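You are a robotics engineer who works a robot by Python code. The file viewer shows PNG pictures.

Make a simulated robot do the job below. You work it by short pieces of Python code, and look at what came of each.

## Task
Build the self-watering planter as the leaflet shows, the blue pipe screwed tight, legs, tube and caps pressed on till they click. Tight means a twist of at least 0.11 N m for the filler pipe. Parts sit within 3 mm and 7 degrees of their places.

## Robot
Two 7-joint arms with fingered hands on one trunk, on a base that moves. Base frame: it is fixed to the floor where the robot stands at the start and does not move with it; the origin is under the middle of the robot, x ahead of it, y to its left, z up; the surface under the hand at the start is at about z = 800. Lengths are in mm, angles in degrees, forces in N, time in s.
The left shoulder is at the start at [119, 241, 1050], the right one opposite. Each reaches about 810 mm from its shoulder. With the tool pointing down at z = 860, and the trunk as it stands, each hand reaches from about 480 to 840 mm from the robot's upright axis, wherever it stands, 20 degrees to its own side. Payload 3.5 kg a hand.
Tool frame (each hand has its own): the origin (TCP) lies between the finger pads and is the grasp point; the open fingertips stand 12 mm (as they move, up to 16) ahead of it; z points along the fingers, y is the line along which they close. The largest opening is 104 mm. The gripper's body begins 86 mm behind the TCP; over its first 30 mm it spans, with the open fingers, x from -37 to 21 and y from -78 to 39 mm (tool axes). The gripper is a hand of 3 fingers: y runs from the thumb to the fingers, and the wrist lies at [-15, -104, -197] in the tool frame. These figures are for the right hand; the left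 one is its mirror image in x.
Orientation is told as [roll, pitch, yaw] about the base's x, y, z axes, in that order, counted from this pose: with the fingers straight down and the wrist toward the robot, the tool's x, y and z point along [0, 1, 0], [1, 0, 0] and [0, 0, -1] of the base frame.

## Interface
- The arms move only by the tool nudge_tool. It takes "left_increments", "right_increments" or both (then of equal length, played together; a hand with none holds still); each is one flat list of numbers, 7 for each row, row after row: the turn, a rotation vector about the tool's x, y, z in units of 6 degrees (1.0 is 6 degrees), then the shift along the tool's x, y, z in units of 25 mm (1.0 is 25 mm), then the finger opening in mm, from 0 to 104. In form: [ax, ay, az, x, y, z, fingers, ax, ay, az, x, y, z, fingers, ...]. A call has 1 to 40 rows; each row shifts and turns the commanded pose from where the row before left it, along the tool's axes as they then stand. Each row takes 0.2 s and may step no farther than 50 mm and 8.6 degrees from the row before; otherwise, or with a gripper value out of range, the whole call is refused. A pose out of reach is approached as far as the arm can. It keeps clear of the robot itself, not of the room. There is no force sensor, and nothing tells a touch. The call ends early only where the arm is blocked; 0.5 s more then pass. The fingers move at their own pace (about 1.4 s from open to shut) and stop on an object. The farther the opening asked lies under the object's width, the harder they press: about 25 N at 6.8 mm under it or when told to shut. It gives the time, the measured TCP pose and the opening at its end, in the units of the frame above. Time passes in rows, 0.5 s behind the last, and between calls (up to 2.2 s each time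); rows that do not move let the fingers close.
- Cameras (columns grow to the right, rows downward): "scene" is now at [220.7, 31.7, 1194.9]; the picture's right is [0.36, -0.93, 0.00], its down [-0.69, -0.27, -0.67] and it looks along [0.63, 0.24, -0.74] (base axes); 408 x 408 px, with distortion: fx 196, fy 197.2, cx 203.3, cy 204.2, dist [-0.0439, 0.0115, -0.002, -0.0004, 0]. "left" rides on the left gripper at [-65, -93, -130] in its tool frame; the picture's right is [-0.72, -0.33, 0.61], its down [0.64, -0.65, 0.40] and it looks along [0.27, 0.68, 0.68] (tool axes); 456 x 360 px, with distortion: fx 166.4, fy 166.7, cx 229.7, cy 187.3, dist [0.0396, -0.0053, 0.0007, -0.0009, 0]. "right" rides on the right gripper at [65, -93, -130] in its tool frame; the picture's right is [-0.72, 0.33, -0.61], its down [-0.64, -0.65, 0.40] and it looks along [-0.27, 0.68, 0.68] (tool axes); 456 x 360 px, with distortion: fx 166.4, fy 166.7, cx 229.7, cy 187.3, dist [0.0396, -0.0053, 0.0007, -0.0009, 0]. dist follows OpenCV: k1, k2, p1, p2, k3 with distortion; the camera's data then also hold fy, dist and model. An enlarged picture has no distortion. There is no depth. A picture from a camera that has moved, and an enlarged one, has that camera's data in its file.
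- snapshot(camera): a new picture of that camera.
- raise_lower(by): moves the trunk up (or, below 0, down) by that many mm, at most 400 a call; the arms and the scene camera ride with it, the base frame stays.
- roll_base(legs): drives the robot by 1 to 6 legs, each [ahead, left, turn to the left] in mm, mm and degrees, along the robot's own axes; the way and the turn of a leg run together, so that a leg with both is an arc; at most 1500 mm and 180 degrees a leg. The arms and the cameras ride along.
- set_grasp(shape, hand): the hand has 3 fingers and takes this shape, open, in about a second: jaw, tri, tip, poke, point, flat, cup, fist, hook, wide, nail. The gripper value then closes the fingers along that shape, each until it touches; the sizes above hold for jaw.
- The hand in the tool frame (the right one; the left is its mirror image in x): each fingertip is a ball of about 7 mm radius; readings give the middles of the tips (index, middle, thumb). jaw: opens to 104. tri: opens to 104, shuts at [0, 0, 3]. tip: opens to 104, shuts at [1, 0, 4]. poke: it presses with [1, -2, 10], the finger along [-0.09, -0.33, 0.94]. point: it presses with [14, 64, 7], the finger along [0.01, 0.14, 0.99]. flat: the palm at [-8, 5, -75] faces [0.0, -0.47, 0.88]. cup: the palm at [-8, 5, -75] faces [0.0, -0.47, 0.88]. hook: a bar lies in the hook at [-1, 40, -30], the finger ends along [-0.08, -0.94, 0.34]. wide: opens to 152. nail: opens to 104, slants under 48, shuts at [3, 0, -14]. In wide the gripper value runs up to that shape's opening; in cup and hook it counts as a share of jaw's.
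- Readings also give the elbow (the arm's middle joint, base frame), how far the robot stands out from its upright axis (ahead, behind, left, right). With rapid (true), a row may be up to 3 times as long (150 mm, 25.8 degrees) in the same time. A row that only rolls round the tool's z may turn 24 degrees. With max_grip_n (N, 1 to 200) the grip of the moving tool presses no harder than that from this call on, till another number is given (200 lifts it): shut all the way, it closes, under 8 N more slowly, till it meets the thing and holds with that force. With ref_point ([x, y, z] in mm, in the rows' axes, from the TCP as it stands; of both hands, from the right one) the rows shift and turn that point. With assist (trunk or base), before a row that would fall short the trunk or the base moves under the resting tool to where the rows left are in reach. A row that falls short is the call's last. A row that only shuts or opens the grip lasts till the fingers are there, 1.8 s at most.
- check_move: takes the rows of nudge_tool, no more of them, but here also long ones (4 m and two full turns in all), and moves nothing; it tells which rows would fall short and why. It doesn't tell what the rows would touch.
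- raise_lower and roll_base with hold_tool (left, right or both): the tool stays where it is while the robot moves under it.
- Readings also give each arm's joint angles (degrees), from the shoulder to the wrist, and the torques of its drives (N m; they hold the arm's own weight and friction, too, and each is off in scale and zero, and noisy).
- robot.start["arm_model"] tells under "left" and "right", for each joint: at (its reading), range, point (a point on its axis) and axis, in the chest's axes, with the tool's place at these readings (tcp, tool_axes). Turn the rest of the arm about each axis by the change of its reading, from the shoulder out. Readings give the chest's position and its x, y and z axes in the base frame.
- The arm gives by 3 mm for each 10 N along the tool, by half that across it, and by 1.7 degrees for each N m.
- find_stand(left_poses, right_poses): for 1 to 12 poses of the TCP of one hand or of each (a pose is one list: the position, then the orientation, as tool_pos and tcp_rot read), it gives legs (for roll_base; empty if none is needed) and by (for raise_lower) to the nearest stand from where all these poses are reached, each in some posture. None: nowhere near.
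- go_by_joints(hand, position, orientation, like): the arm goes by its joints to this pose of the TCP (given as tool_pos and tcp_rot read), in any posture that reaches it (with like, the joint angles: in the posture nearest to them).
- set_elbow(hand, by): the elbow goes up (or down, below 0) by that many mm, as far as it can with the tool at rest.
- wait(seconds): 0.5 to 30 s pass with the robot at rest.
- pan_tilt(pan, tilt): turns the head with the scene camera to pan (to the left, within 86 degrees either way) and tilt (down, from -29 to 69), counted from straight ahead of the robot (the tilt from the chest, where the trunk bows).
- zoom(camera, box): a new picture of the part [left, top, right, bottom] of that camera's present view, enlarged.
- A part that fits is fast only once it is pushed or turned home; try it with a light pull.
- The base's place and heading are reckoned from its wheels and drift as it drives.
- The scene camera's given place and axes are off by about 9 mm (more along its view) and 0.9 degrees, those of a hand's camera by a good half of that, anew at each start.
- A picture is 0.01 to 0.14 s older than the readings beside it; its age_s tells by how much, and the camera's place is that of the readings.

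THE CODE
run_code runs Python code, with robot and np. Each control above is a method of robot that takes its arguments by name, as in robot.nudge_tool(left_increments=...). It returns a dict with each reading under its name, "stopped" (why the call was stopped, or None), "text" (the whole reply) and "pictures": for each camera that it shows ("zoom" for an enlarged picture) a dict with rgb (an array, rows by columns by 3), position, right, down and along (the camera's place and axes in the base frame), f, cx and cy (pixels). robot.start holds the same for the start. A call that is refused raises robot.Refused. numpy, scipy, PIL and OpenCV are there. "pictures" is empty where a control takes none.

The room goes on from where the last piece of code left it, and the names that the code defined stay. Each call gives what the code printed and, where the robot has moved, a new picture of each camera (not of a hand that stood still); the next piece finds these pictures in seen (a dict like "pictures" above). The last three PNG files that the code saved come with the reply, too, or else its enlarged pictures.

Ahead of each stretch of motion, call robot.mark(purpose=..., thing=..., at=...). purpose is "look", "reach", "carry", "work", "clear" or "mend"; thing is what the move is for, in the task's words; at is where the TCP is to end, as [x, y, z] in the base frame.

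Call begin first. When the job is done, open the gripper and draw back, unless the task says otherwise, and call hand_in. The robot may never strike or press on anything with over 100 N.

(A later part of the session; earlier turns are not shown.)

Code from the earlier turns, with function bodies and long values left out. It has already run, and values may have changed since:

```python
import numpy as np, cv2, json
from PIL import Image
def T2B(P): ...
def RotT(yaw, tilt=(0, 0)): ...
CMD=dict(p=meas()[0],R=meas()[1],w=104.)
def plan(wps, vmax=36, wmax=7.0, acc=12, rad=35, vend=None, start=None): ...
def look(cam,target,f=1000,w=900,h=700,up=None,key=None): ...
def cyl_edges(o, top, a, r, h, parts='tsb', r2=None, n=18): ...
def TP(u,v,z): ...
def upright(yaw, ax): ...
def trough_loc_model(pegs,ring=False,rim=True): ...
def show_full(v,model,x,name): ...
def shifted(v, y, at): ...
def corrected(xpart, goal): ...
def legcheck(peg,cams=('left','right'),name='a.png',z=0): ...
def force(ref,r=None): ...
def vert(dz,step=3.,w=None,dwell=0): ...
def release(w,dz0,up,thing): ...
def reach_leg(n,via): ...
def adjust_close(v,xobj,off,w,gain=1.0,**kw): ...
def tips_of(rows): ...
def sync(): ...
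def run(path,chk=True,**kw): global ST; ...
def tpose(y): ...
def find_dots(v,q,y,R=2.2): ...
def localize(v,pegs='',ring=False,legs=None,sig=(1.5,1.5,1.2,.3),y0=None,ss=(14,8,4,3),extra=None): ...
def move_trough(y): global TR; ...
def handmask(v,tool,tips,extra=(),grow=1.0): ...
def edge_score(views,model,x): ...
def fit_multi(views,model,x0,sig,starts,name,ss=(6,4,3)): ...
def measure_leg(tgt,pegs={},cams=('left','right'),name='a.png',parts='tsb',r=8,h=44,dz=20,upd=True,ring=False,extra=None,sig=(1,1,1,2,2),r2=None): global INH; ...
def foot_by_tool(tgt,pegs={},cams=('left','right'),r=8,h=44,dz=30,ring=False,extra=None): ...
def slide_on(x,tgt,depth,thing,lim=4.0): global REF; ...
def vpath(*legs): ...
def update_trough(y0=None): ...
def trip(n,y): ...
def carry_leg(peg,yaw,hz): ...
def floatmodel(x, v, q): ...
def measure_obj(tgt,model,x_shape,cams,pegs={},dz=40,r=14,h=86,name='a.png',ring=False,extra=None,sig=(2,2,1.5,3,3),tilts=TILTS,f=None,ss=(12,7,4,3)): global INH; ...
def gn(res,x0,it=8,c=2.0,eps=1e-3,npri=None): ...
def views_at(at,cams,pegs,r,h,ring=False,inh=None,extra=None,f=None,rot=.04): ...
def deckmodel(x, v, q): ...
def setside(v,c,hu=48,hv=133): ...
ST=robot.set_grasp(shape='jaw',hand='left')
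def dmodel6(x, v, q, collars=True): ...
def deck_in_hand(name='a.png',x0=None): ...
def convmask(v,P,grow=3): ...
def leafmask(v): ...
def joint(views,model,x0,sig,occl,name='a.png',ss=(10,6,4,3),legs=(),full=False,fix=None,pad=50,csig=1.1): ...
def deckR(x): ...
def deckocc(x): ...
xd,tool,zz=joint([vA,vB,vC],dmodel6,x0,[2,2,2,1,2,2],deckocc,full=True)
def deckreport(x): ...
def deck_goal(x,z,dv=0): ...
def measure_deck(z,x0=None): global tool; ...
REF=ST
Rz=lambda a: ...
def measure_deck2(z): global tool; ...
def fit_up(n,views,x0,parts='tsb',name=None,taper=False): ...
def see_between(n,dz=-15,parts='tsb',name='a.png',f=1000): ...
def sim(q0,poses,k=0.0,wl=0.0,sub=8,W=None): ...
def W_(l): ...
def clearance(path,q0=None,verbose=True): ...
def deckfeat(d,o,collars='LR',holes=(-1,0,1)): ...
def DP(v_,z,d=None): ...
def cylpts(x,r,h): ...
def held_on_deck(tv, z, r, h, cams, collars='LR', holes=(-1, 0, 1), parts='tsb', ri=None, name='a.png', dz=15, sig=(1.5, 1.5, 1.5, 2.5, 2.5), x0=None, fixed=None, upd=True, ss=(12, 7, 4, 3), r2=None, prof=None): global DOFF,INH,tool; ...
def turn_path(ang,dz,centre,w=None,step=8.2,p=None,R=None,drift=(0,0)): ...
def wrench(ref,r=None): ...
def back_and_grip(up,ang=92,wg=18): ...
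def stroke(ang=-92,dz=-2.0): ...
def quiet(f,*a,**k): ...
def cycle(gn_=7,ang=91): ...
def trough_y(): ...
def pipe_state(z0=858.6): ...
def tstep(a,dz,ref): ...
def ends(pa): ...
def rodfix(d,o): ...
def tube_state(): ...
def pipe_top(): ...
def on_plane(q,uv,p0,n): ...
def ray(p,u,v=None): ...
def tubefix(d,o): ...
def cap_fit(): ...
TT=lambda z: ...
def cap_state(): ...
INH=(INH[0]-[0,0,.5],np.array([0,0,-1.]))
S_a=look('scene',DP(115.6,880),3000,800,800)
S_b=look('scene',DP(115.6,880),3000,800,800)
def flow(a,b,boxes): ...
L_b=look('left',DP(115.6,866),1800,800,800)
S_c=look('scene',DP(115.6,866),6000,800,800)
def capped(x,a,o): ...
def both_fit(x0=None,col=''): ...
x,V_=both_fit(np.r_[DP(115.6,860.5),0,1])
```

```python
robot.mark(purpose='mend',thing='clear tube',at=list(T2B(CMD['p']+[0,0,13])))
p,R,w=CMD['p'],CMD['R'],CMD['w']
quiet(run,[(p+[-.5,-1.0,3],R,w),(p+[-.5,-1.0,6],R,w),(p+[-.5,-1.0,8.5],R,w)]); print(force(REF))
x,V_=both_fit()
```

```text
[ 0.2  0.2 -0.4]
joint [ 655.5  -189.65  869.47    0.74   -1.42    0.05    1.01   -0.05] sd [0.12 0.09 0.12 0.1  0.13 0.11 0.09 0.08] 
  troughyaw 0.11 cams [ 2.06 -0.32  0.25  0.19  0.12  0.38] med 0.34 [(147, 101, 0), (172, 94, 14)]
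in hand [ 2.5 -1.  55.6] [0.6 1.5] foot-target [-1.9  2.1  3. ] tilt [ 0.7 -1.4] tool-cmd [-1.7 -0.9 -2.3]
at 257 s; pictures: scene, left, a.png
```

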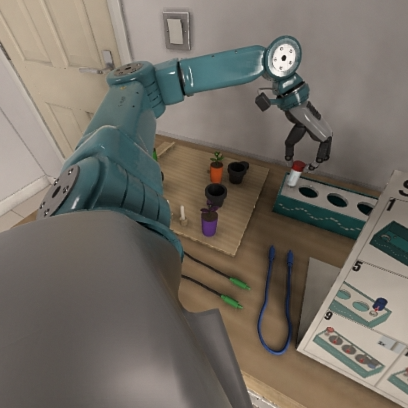

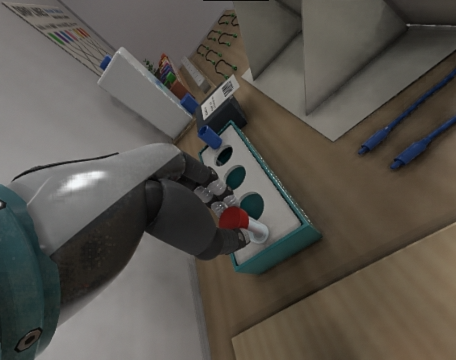

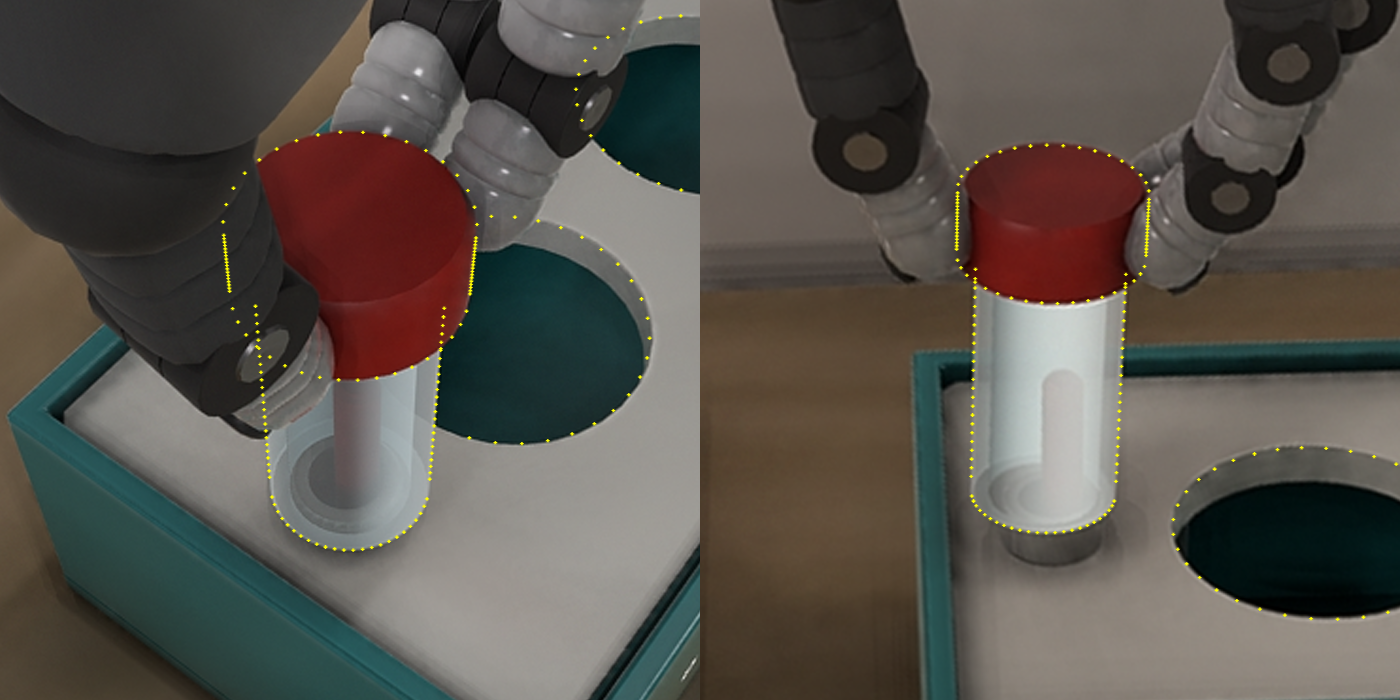

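```python
q,R=corrected(x,DP(115.6,868.6)); w=CMD['w']
robot.mark(purpose='mend',thing='clear tube',at=list(T2B(q-[0,0,10])))
run([(q+[0,0,7],R,w),(q+[0,0,3],R,w),(q,R,w)])
x,V_=both_fit(); e=x[:3]-DP(115.6,866.5)
```

```text
t 257.8 tcp [ 657.6 -193.2  924.6] yaw -89.9 err [ 1.5 -2.8 -1.9] [0.  0.  0.2] w 22.6 elbow [ 529.1  150.9 1072.4] stopped None
  q [-39.1, 96.1, 66.6, 102.2, 112.1, -64.9, -27.4] tq [5.27, 4.63, 8.14, -0.74, 0.46, 0.75, 0.07] tips [[-7.1, 18.2, 4.1], [11.7, 18.8, 4.7], [1.1, -19.7, 2.5]] chest [126.0, -130.8, 1051.8] [40.4, -82.8, -30.8]
joint [ 660.24 -193.19  868.23   -1.53   -0.1     0.34    1.02   -0.07] sd [0.12 0.09 0.11 0.1  0.12 0.1  0.09 0.07] 
  troughyaw 0.13 cams [ 1.83 -0.87 -0.23  0.24  0.04  0.31] med 0.27 [(150, 103, 0), (172, 94, 14)]
in hand [ 3.7 -1.  55.6] [-1.   1.6] foot-target [ 2.5 -1.5  1.7] tilt [-1.5 -0.1] tool-cmd [-0.1 -2.4 -2.7]
at 258 s; pictures: scene, a.png
```

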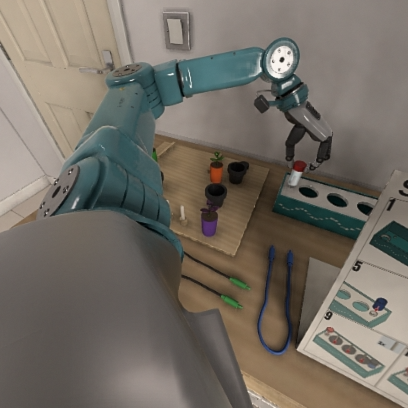

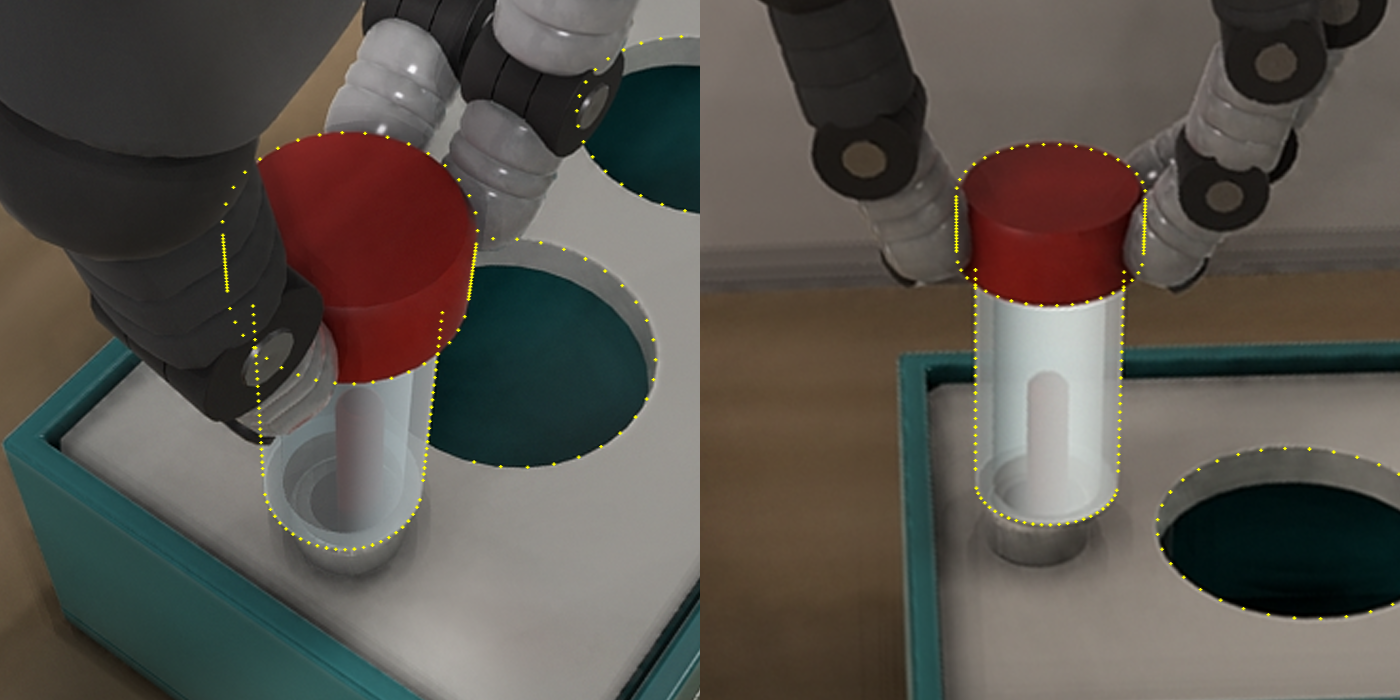

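```python
q=CMD['p']+np.r_[-e[0]*.6,-e[1]*.9,0]; run([(q,CMD['R'],CMD['w'])])
x,V_=both_fit(); e=x[:3]-DP(115.6,866.5)
if np.hypot(*e[:2])<1.0:
    ok=slide_on(x,DP(115.6,866.5),4.0,'clear tube'); x,V_=both_fit()
```

```text
t 258.4 tcp [ 656.1 -190.8  924.7] yaw -89.9 err [ 1.5 -1.7 -1.8] [0.  0.  0.2] w 21.9 elbow [ 527.5  150.1 1068.4] stopped None
  q [-39.0, 95.7, 66.6, 102.5, 111.9, -65.1, -27.4] tq [5.77, 3.85, 8.52, -0.32, 0.39, 0.58, 0.11] tips [[-7.2, 17.4, 3.6], [11.3, 18.7, 3.2], [1.1, -19.7, 2.5]] chest [125.9, -130.7, 1051.8] [40.4, -82.8, -30.8]
joint [ 659.73 -191.59  868.13   -1.84    0.18    0.29    0.99   -0.07] sd [0.12 0.08 0.11 0.1  0.12 0.1  0.08 0.07] 
  troughyaw 0.17 cams [ 2.54  1.2  -0.66  0.26  0.2   0.32] med 0.29 [(150, 102, 0), (174, 94, 14)]
in hand [ 4.1 -0.7 55.9] [-1.3  1.2] foot-target [2.  0.2 1.6] tilt [-1.8  0.2] tool-cmd [ 0.5 -1.8 -2.5]
at 258 s; pictures: scene, a.png
```

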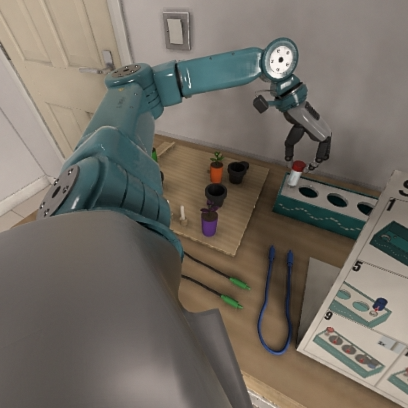

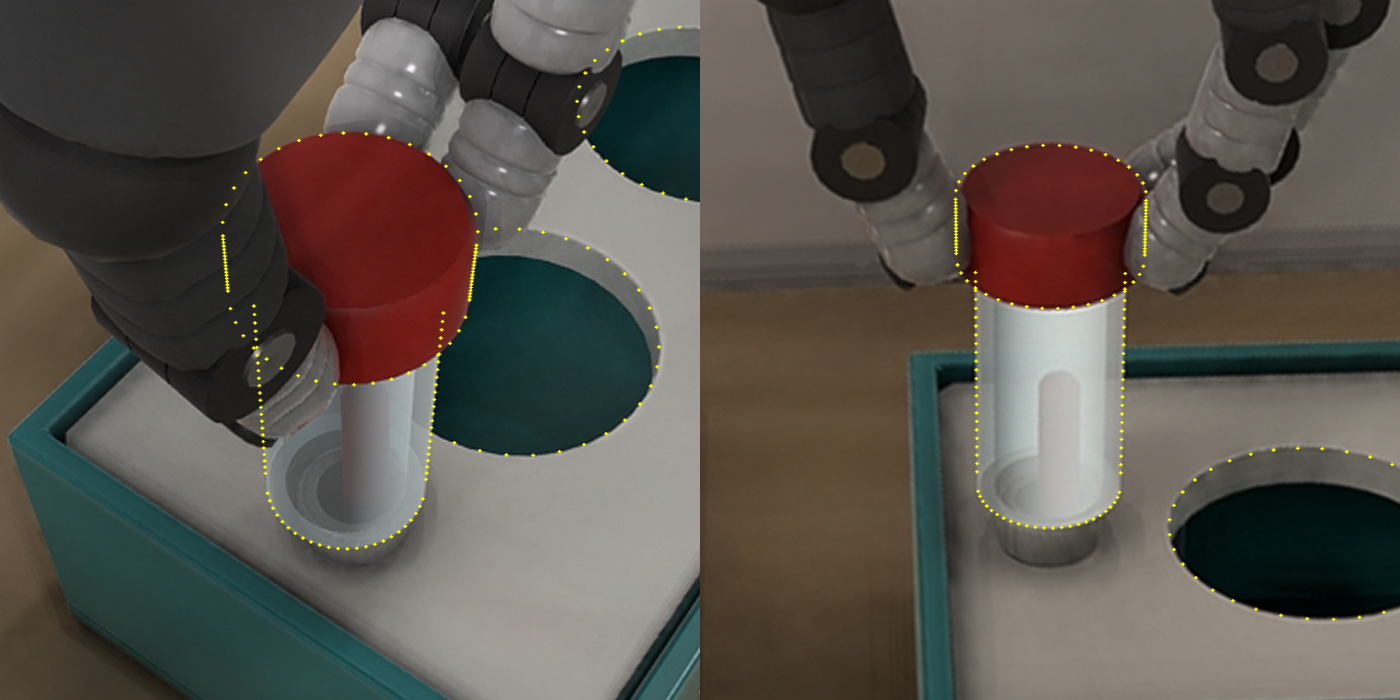

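```python
q,R=corrected(x,DP(115.6,868.3)); run([(q,R,CMD['w'])])
x,V_=both_fit(); e=x[:3]-DP(115.6,866.5)
if np.hypot(*e[:2])<1.3:
    ok=slide_on(x,DP(115.6,866.5),4.0,'clear tube'); x,V_=both_fit()
```

```text
t 258.9 tcp [ 656.3 -192.6  925.7] yaw -89.9 err [ 1.9 -3.1 -1.1] [-0.4 -0.1  0.1] w 22.3 elbow [ 530.9  152.6 1065.9] stopped None
  q [-39.2, 96.2, 66.4, 101.0, 113.8, -65.4, -28.0] tq [5.27, 4.64, 8.19, -0.65, 0.55, 0.71, 0.06] tips [[-6.3, 17.1, 4.6], [11.3, 18.7, 3.2], [1.1, -19.7, 2.5]] chest [126.1, -130.8, 1051.7] [40.4, -82.8, -30.8]
joint [ 658.71 -192.57  867.97   -0.44    0.59    0.37    1.05   -0.11] sd [0.12 0.08 0.11 0.1  0.12 0.1  0.09 0.07] 
  troughyaw 0.06 cams [ 1.91 -1.52 -0.12  0.16  0.06  0.35] med 0.27 [(145, 105, 0), (172, 93, 14)]
in hand [ 4.1 -0.9 55.5] [-1.5  1.2] foot-target [ 0.8 -0.9  1.5] tilt [-0.4  0.6] tool-cmd [ 1.2 -2.3 -3.3]
t 260.0 tcp [ 655.3 -190.3  921.2] yaw -89.9 err [ 1.7 -1.7 -0.2] [-0.1  0.   0.1] w 22.4 elbow [ 532.1  152.3 1066.7] stopped None
  q [-39.2, 95.9, 66.1, 101.5, 113.6, -65.4, -28.0] tq [4.14, 3.61, 5.69, -0.63, -0.15, 0.16, 0.01] tips [[-6.3, 17.1, 4.6], [11.3, 18.7, 3.2], [1.1, -19.7, 2.5]] chest [126.1, -130.9, 1051.7] [40.4, -82.8, -30.8]
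F [-1.  -1.4  5. ]
joint [ 656.63 -190.9   866.48   -1.02    0.43    0.22    0.97   -0.1 ] sd [0.12 0.08 0.11 0.1  0.12 0.1  0.09 0.07] 
  troughyaw 0.18 cams [ 1.43 -0.22  0.83  0.32  0.1   0.29] med 0.25 [(140, 97, 0), (173, 94, 14)]
in hand [ 4.7 -0.5 54.9] [-2.2  1. ] foot-target [-1.1  0.9 -0. ] tilt [-1.   0.4] tool-cmd [-0.6 -1.5  0.1]
at 260 s; pictures: scene, a.png
```

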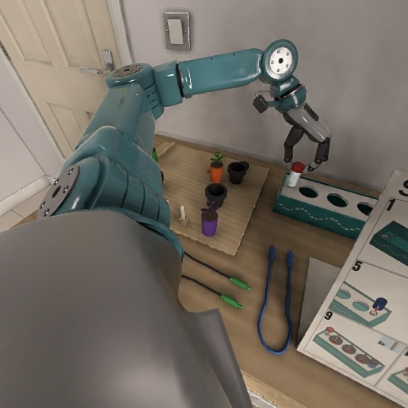

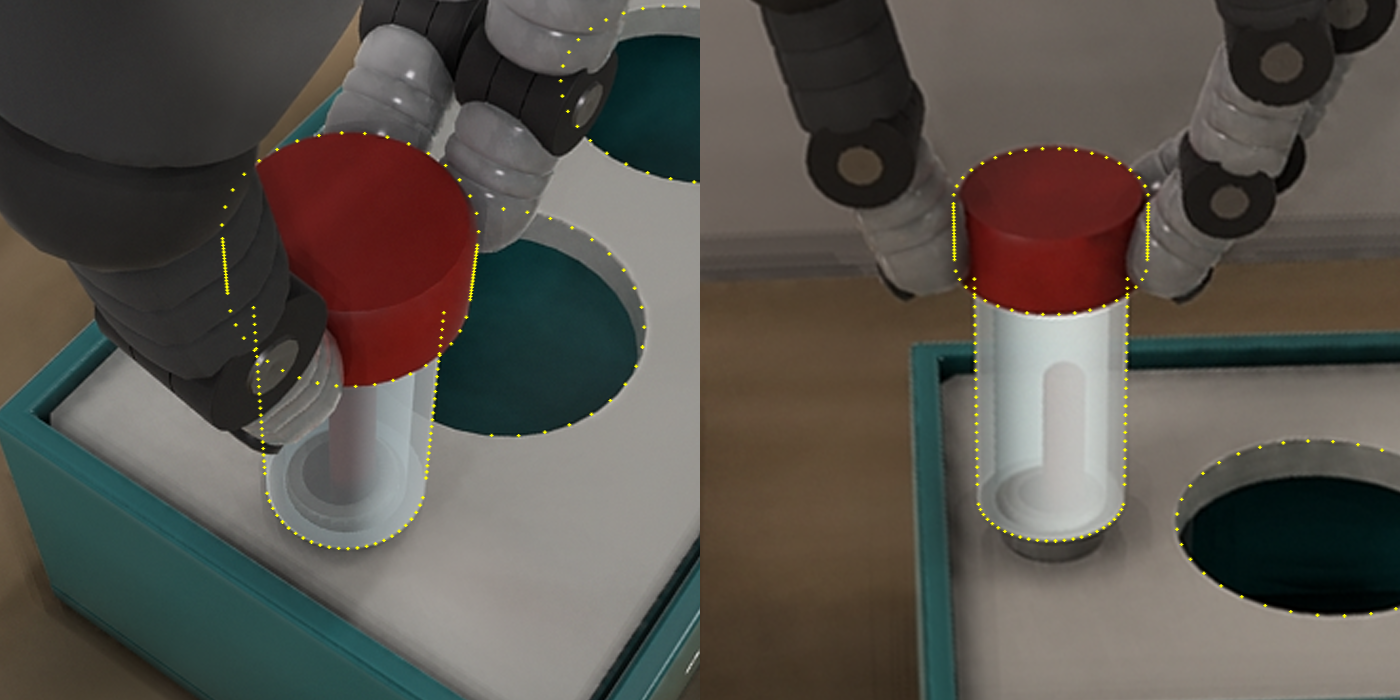

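```python
p,R,w=CMD['p'],CMD['R'],CMD['w']; e=x[:3]-DP(115.6,866.5); d=np.r_[-e[:2],0]
quiet(run,[(p+d*.4+[0,0,3.3],R,w),(p+d+[0,0,3.3],R,w),(p+d+[0,0,1.5],R,w),(p+d,R,w)]); print(force(REF))
x,V_=both_fit()
```

```text
[ 0.2 -0.9 -0.7]
joint [ 658.02 -191.45  862.05   -0.39   -0.34    0.53    1.01   -0.09] sd [0.11 0.08 0.11 0.1  0.12 0.1  0.09 0.07] 
  troughyaw 0.06 cams [1.91 0.66 0.58 0.12 0.06 0.32] med 0.22 [(152, 95, 0), (175, 93, 14)]
in hand [ 4.7 -1.1 55.9] [-1.6  1.5] foot-target [ 0.   0.3 -4.4] tilt [-0.4 -0.3] tool-cmd [-0.2 -2.  -3.3]
at 261 s; pictures: scene, left, a.png
```

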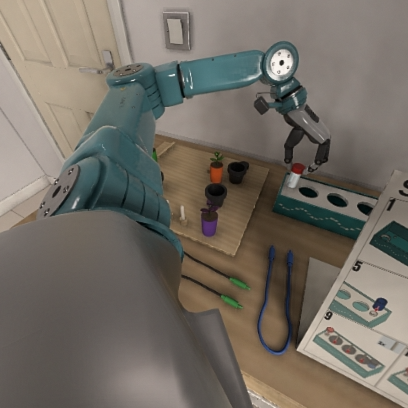

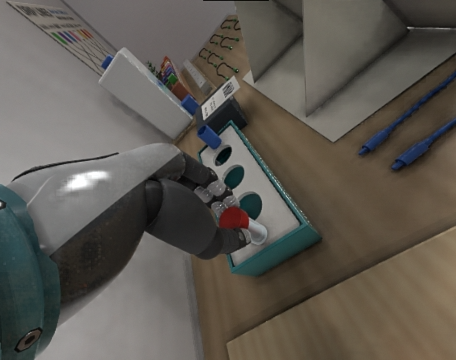

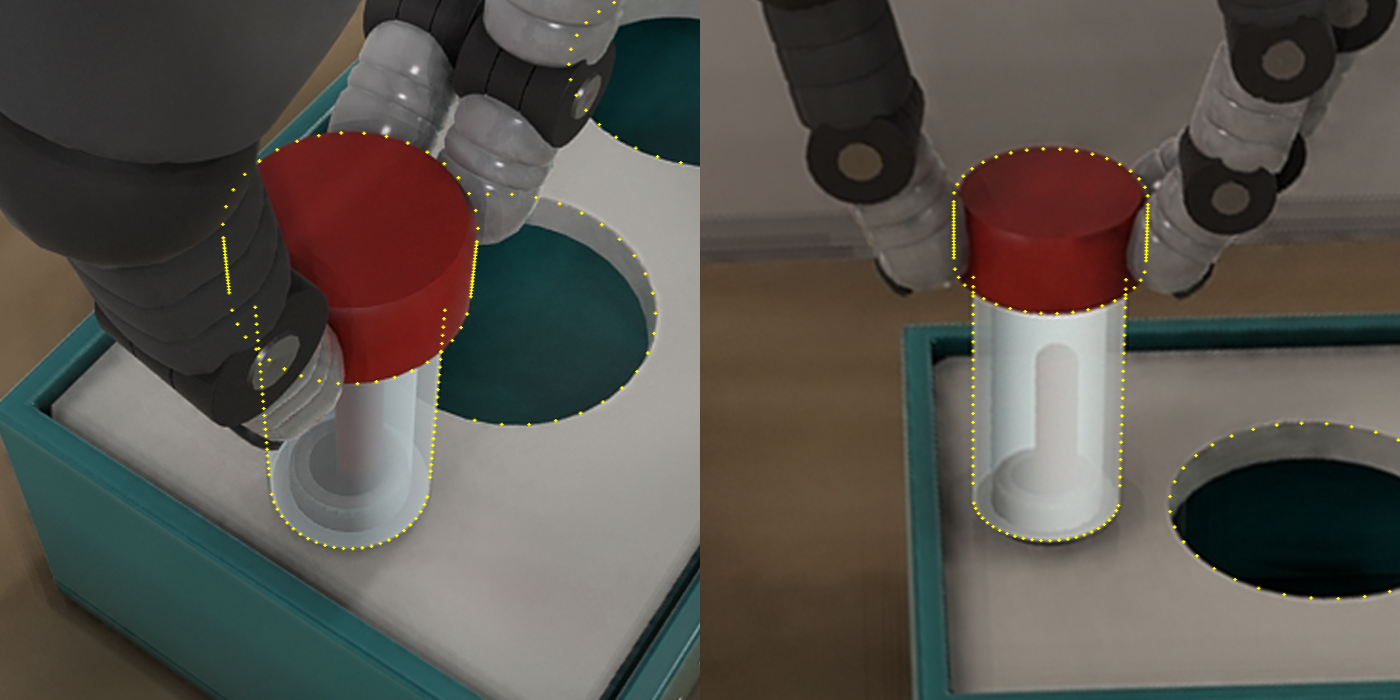

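```python
REF2=ST; p,R,w=CMD['p'],CMD['R'],CMD['w']; P0=p.copy()
robot.mark(purpose='work',thing='clear tube',at=list(T2B(p-[0,0,3.4])))
quiet(run,[(p+[.2,-.4,-z],R,w) for z in(3,6,9,12,15)]); print(force(REF),wrench(REF))
x,V_=both_fit(np.r_[DP(115.6,858.8),0,0]); S_a=look('scene',DP(115.6,880),3000,800,800)
```

```text
[-1.6  1.5 17.1] [-1.   1.6 16.8 -0.1  0.1 -0.1]
joint [ 656.66 -191.65  859.62   -0.24    0.02    0.46    0.99   -0.1 ] sd [0.11 0.08 0.12 0.1  0.13 0.12 0.09 0.08] 
  troughyaw -0.07 cams [ 1.71 -0.77 -1.03  0.06 -0.11  0.4 ] med 0.30 [(137, 111, 0), (173, 92, 14)]
in hand [ 4.5 -1.6 52.5] [-1.2  1.6] foot-target [-1.3  0.1 -6.9] tilt [-0.2  0. ] tool-cmd [-1.8 -2.   5.9]
at 263 s; pictures: scene, left, a.png
```

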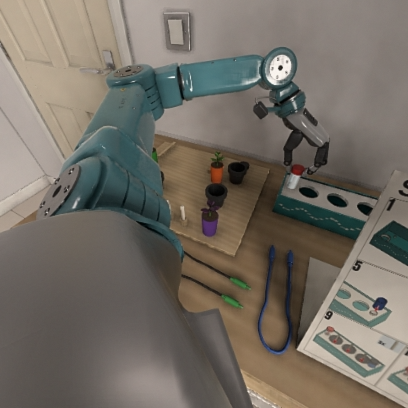

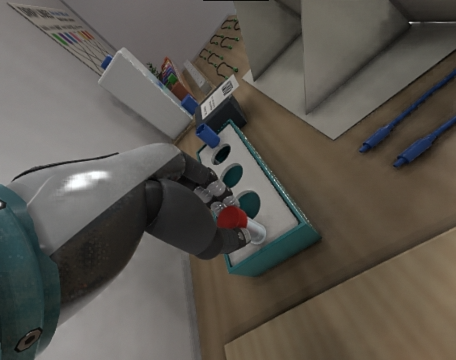

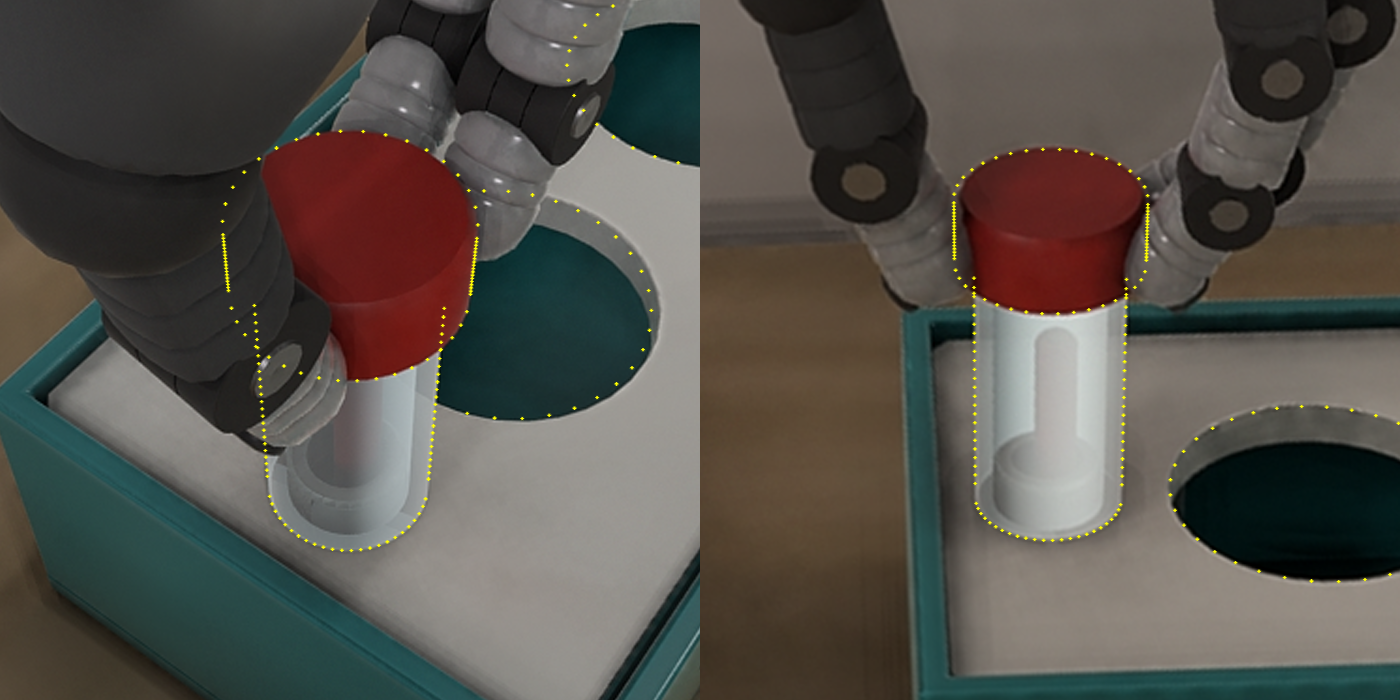

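```python
p,R,w=CMD['p'],CMD['R'],CMD['w']
quiet(run,[(p+np.array([0,-.9,10])*t,R,w) for t in(.33,.66,1)]); print(force(REF),wrench(REF))
S_b=look('scene',DP(115.6,880),3000,800,800); BX=[(390,225,460,330),(365,520,480,590),(530,440,760,620),(300,660,600,760)]
print(flow(S_a,S_b,BX)); x,V_=both_fit(np.r_[DP(115.6,858.8),0,0])
```

```text
[-0.4 -0.2  2. ] [ 0.1 -0.2  1.9 -0.   0.1 -0.1]
[(0, -2, 0.98), (0, -1, 0.99), (1, 1, 1.0), (0, 1, 1.0)]
joint [ 656.97 -191.53  859.81   -0.05   -0.32    0.71    1.01   -0.1 ] sd [0.11 0.08 0.12 0.1  0.12 0.12 0.09 0.08] 
  troughyaw -0.10 cams [ 2.46 -0.14 -1.23  0.07 -0.16  0.25] med 0.22 [(129, 105, 0), (176, 94, 14)]
in hand [ 4.8 -0.7 55.4] [-1.3  1.6] foot-target [-1.2  0.2 -6.7] tilt [-0.1 -0.3] tool-cmd [-1.5 -0.3 -1.1]
at 264 s; pictures: scene, a.png
```

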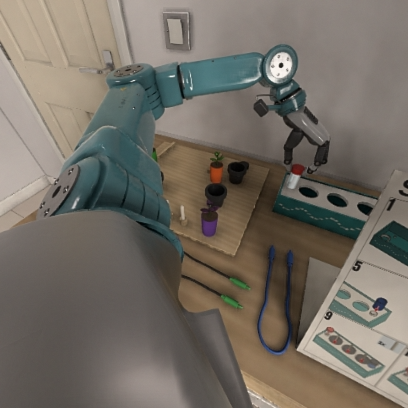

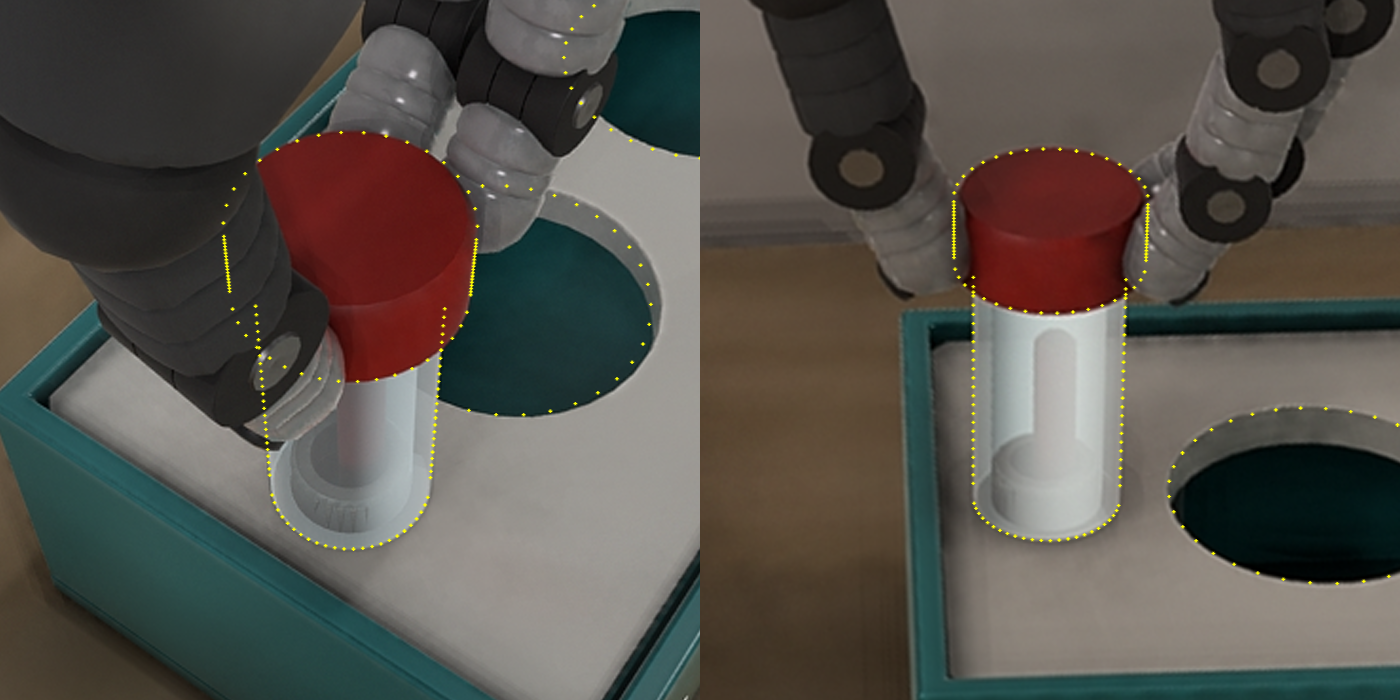

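```python
S0_=look('scene',DP(115.6,868),3000,800,800); L0_=look('left',DP(115.6,866),1800,800,800)
p,R,w=CMD['p'],CMD['R'],CMD['w']
quiet(run,[(p+np.array([0,-.3,3.8])*t,R,w) for t in(.5,1)]); print(force(REF),wrench(REF))
S_c=look('scene',DP(115.6,880),3000,800,800); print(flow(S_b,S_c,BX))
S1_=look('scene',DP(115.6,868),3000,800,800); L1_=look('left',DP(115.6,866),1800,800,800)
Image.fromarray(np.vstack([np.hstack([S0_['rgb'],S1_['rgb']]),np.hstack([L0_['rgb'],L1_['rgb']])])).save('b.png')
```

```text
[ 0.3 -1.9 -1.7] [ 0.9 -2.1 -1.6  0.   0.1 -0.1]
[(0, -15, 0.98), (-2, -14, 0.94), (0, 1, 1.0), (0, 1, 1.0)]
at 265 s; pictures: scene, left, b.png
```

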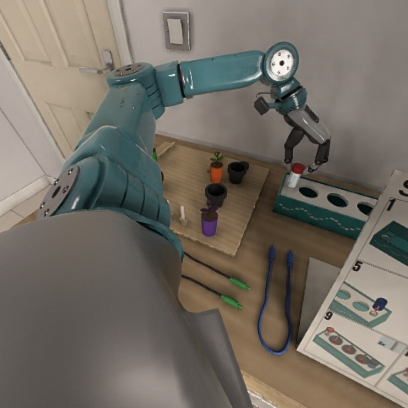

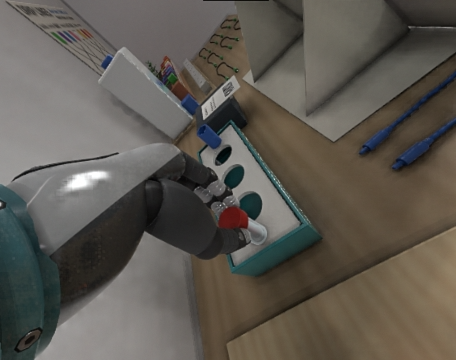

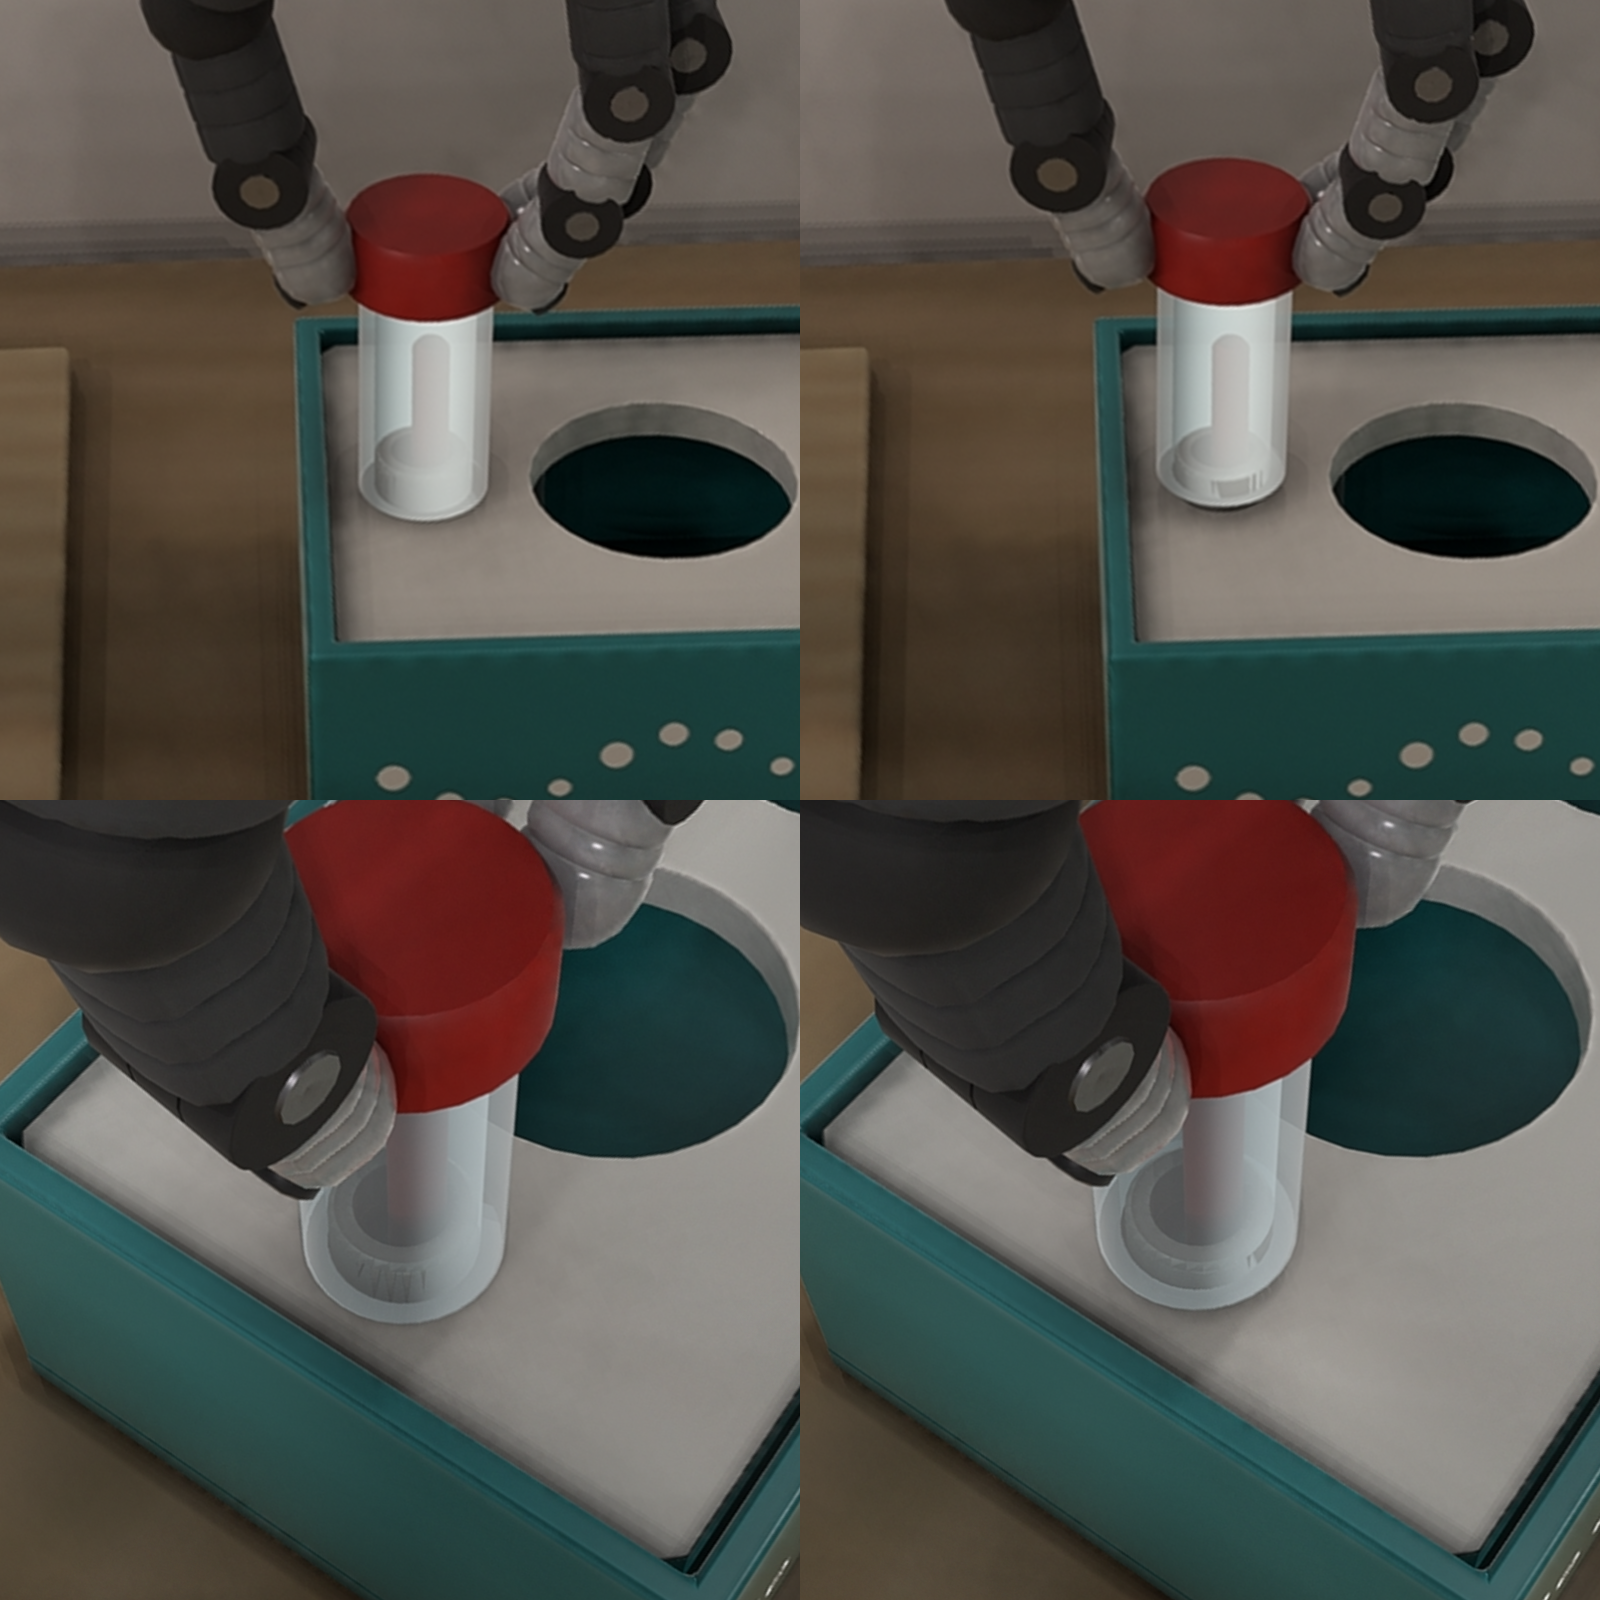

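```python
p,R,w=CMD['p'],CMD['R'],CMD['w']
q=p+[0,0,-3.3]; R2=RotT(-90); g=q+R@np.array([2.0,-.5,0])+[0,0,-25]
robot.mark(purpose='mend',thing='clear tube',at=list(T2B(g)))
pa=[(q,R,w),(q,R,46)]+plan([(g,R2,None)],start=dict(p=q,R=R,w=46),vmax=10,acc=6)
quiet(run,pa,max_grip_n=18)
x,V_=both_fit(np.r_[DP(115.6,858.8),0,0]); print(tool[1].T@(x[:3]-tool[0]))
```

```text
joint [ 658.79 -191.63  859.85   -0.03    0.08    0.68    0.97   -0.09] sd [0.11 0.09 0.11 0.09 0.09 0.09 0.09 0.07] 
  troughyaw -0.02 cams [ 1.03 -0.61  0.2   0.1  -0.06  0.26] med 0.22 [(156, 90, 0), (214, 87, 14)]
in hand [ 1.9 -1.4 28.6] [-0.2 -0. ] foot-target [ 0.6  0.2 -6.6] tilt [-0.   0.1] tool-cmd [ 0.1 -2.5 -3.3]
[ 1.9 -1.4 28.6]
at 267 s; pictures: scene, left, a.png
```

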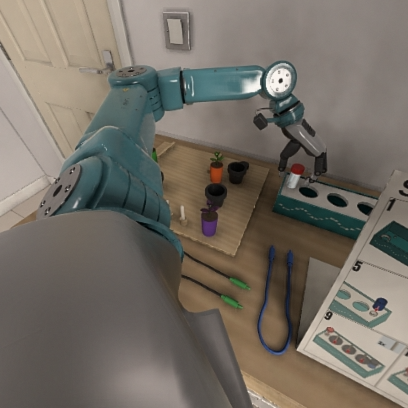

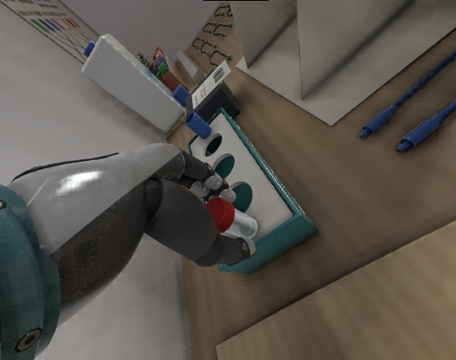

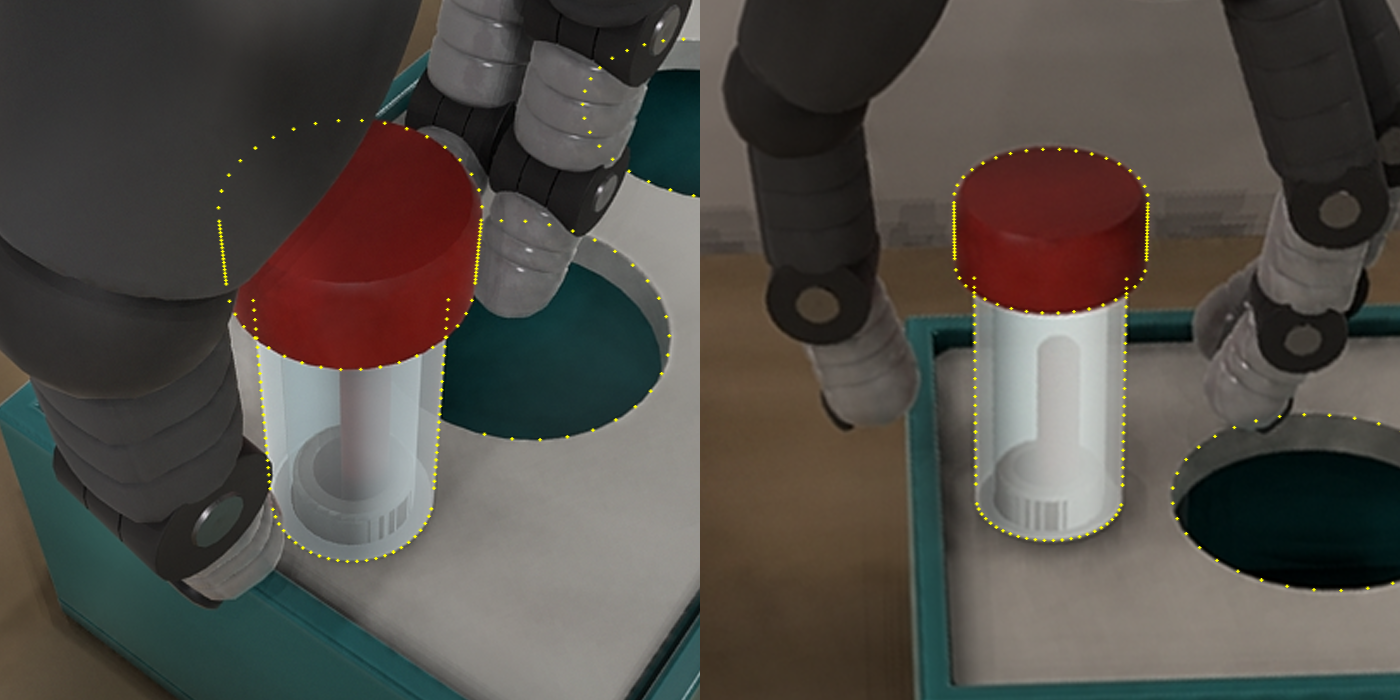

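```python
S2_=look('scene',DP(115.6,868),3000,800,800)
BX0=[(390,170,460,260),(385,505,470,530),(530,400,760,570),(300,620,600,720)]
print(flow(S0_,S2_,BX0),flow(S0_,S1_,BX0))
cr=lambda v: cv2.resize(v['rgb'][150:580,320:560],None,fx=2.2,fy=2.2,interpolation=cv2.INTER_CUBIC)
Image.fromarray(np.hstack([cr(S0_),cr(S2_),cr(S1_)])).save('b.png')
```

```text
[(-3, -6, 0.97), (-2, -6, 0.98), (0, 0, 0.99), (0, 0, 1.0)] [(-1, -16, 0.99), (-3, -14, 0.96), (0, 0, 1.0), (0, 0, 1.0)]
at 267 s; pictures: b.png
```

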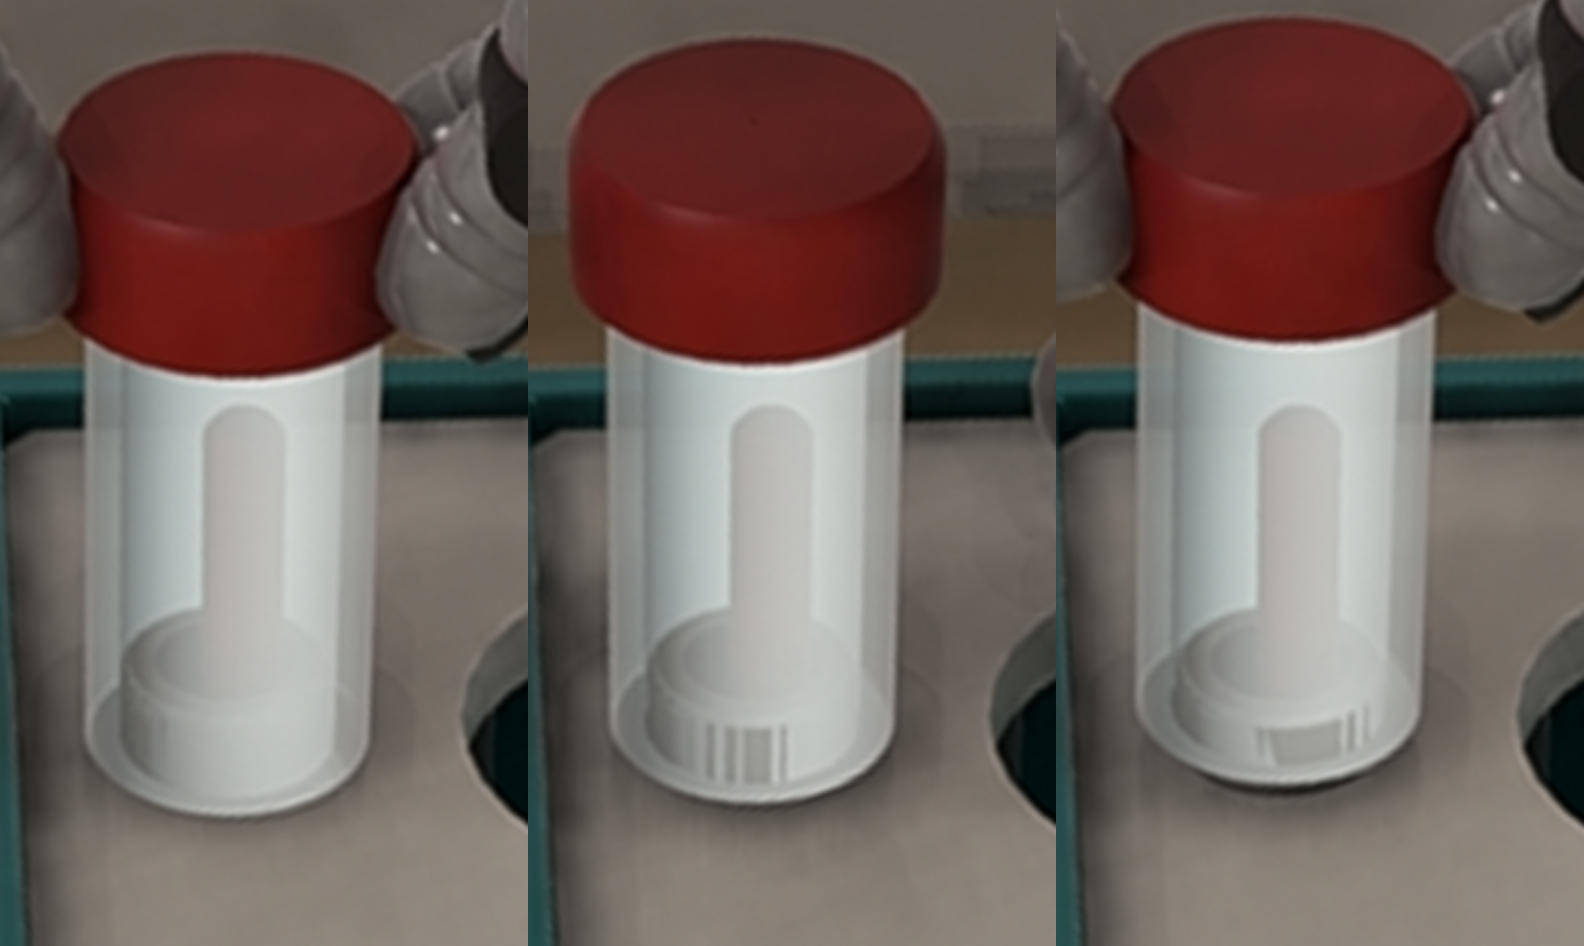

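```python
p,R=CMD['p'],CMD['R']; d=R@(INH[0]-np.array([2.3,-.5,INH[0][2]])); q=p+d
quiet(run,[(q,R,46),(q,R,12)],max_grip_n=18)
pa=plan([(q+[0,0,34],None,None)],vmax=12,acc=4)+plan([(q+[0,0,9.5],None,None)],start=dict(p=q+[0,0,34],R=R,w=12),vmax=10,acc=5,vend=3)
run(pa); x,V_=both_fit(np.r_[DP(115.6,869),0,0])
```

```text
t 271.4 tcp [ 658.2 -191.6  899.5] yaw -89.9 err [ 1.6 -2.  -1.8] [-0.2  0.1  0.1] w 18.5 elbow [ 526.1  152.7 1064.7] stopped None
  q [-38.9, 96.3, 61.8, 102.1, 111.8, -62.1, -28.7] tq [5.42, 3.9, 8.32, -0.25, 0.36, 0.68, 0.06] tips [[-5.4, 16.5, 4.6], [11.3, 16.9, 2.9], [0.3, -14.5, 2.2]] chest [126.1, -130.5, 1052.6] [40.4, -82.8, -30.8]
joint [ 657.19 -191.    871.94   -0.17    0.5     0.58    0.71   -0.1 ] sd [0.12 0.1  0.14 0.12 0.14 0.12 0.09 0.08] 
  troughyaw -0.03 cams [ 2.42 -0.25  1.35  0.09 -0.17  0.31] med 0.32 [(104, 108, 0), (159, 87, 14)]
in hand [ 1.5 -0.4 25.9] [-0.3 -0.4] foot-target [-0.9  1.   5.4] tilt [-0.2  0.5] tool-cmd [-0.8 -1.7 -3.4]
at 271 s; pictures: scene, left, a.png
```

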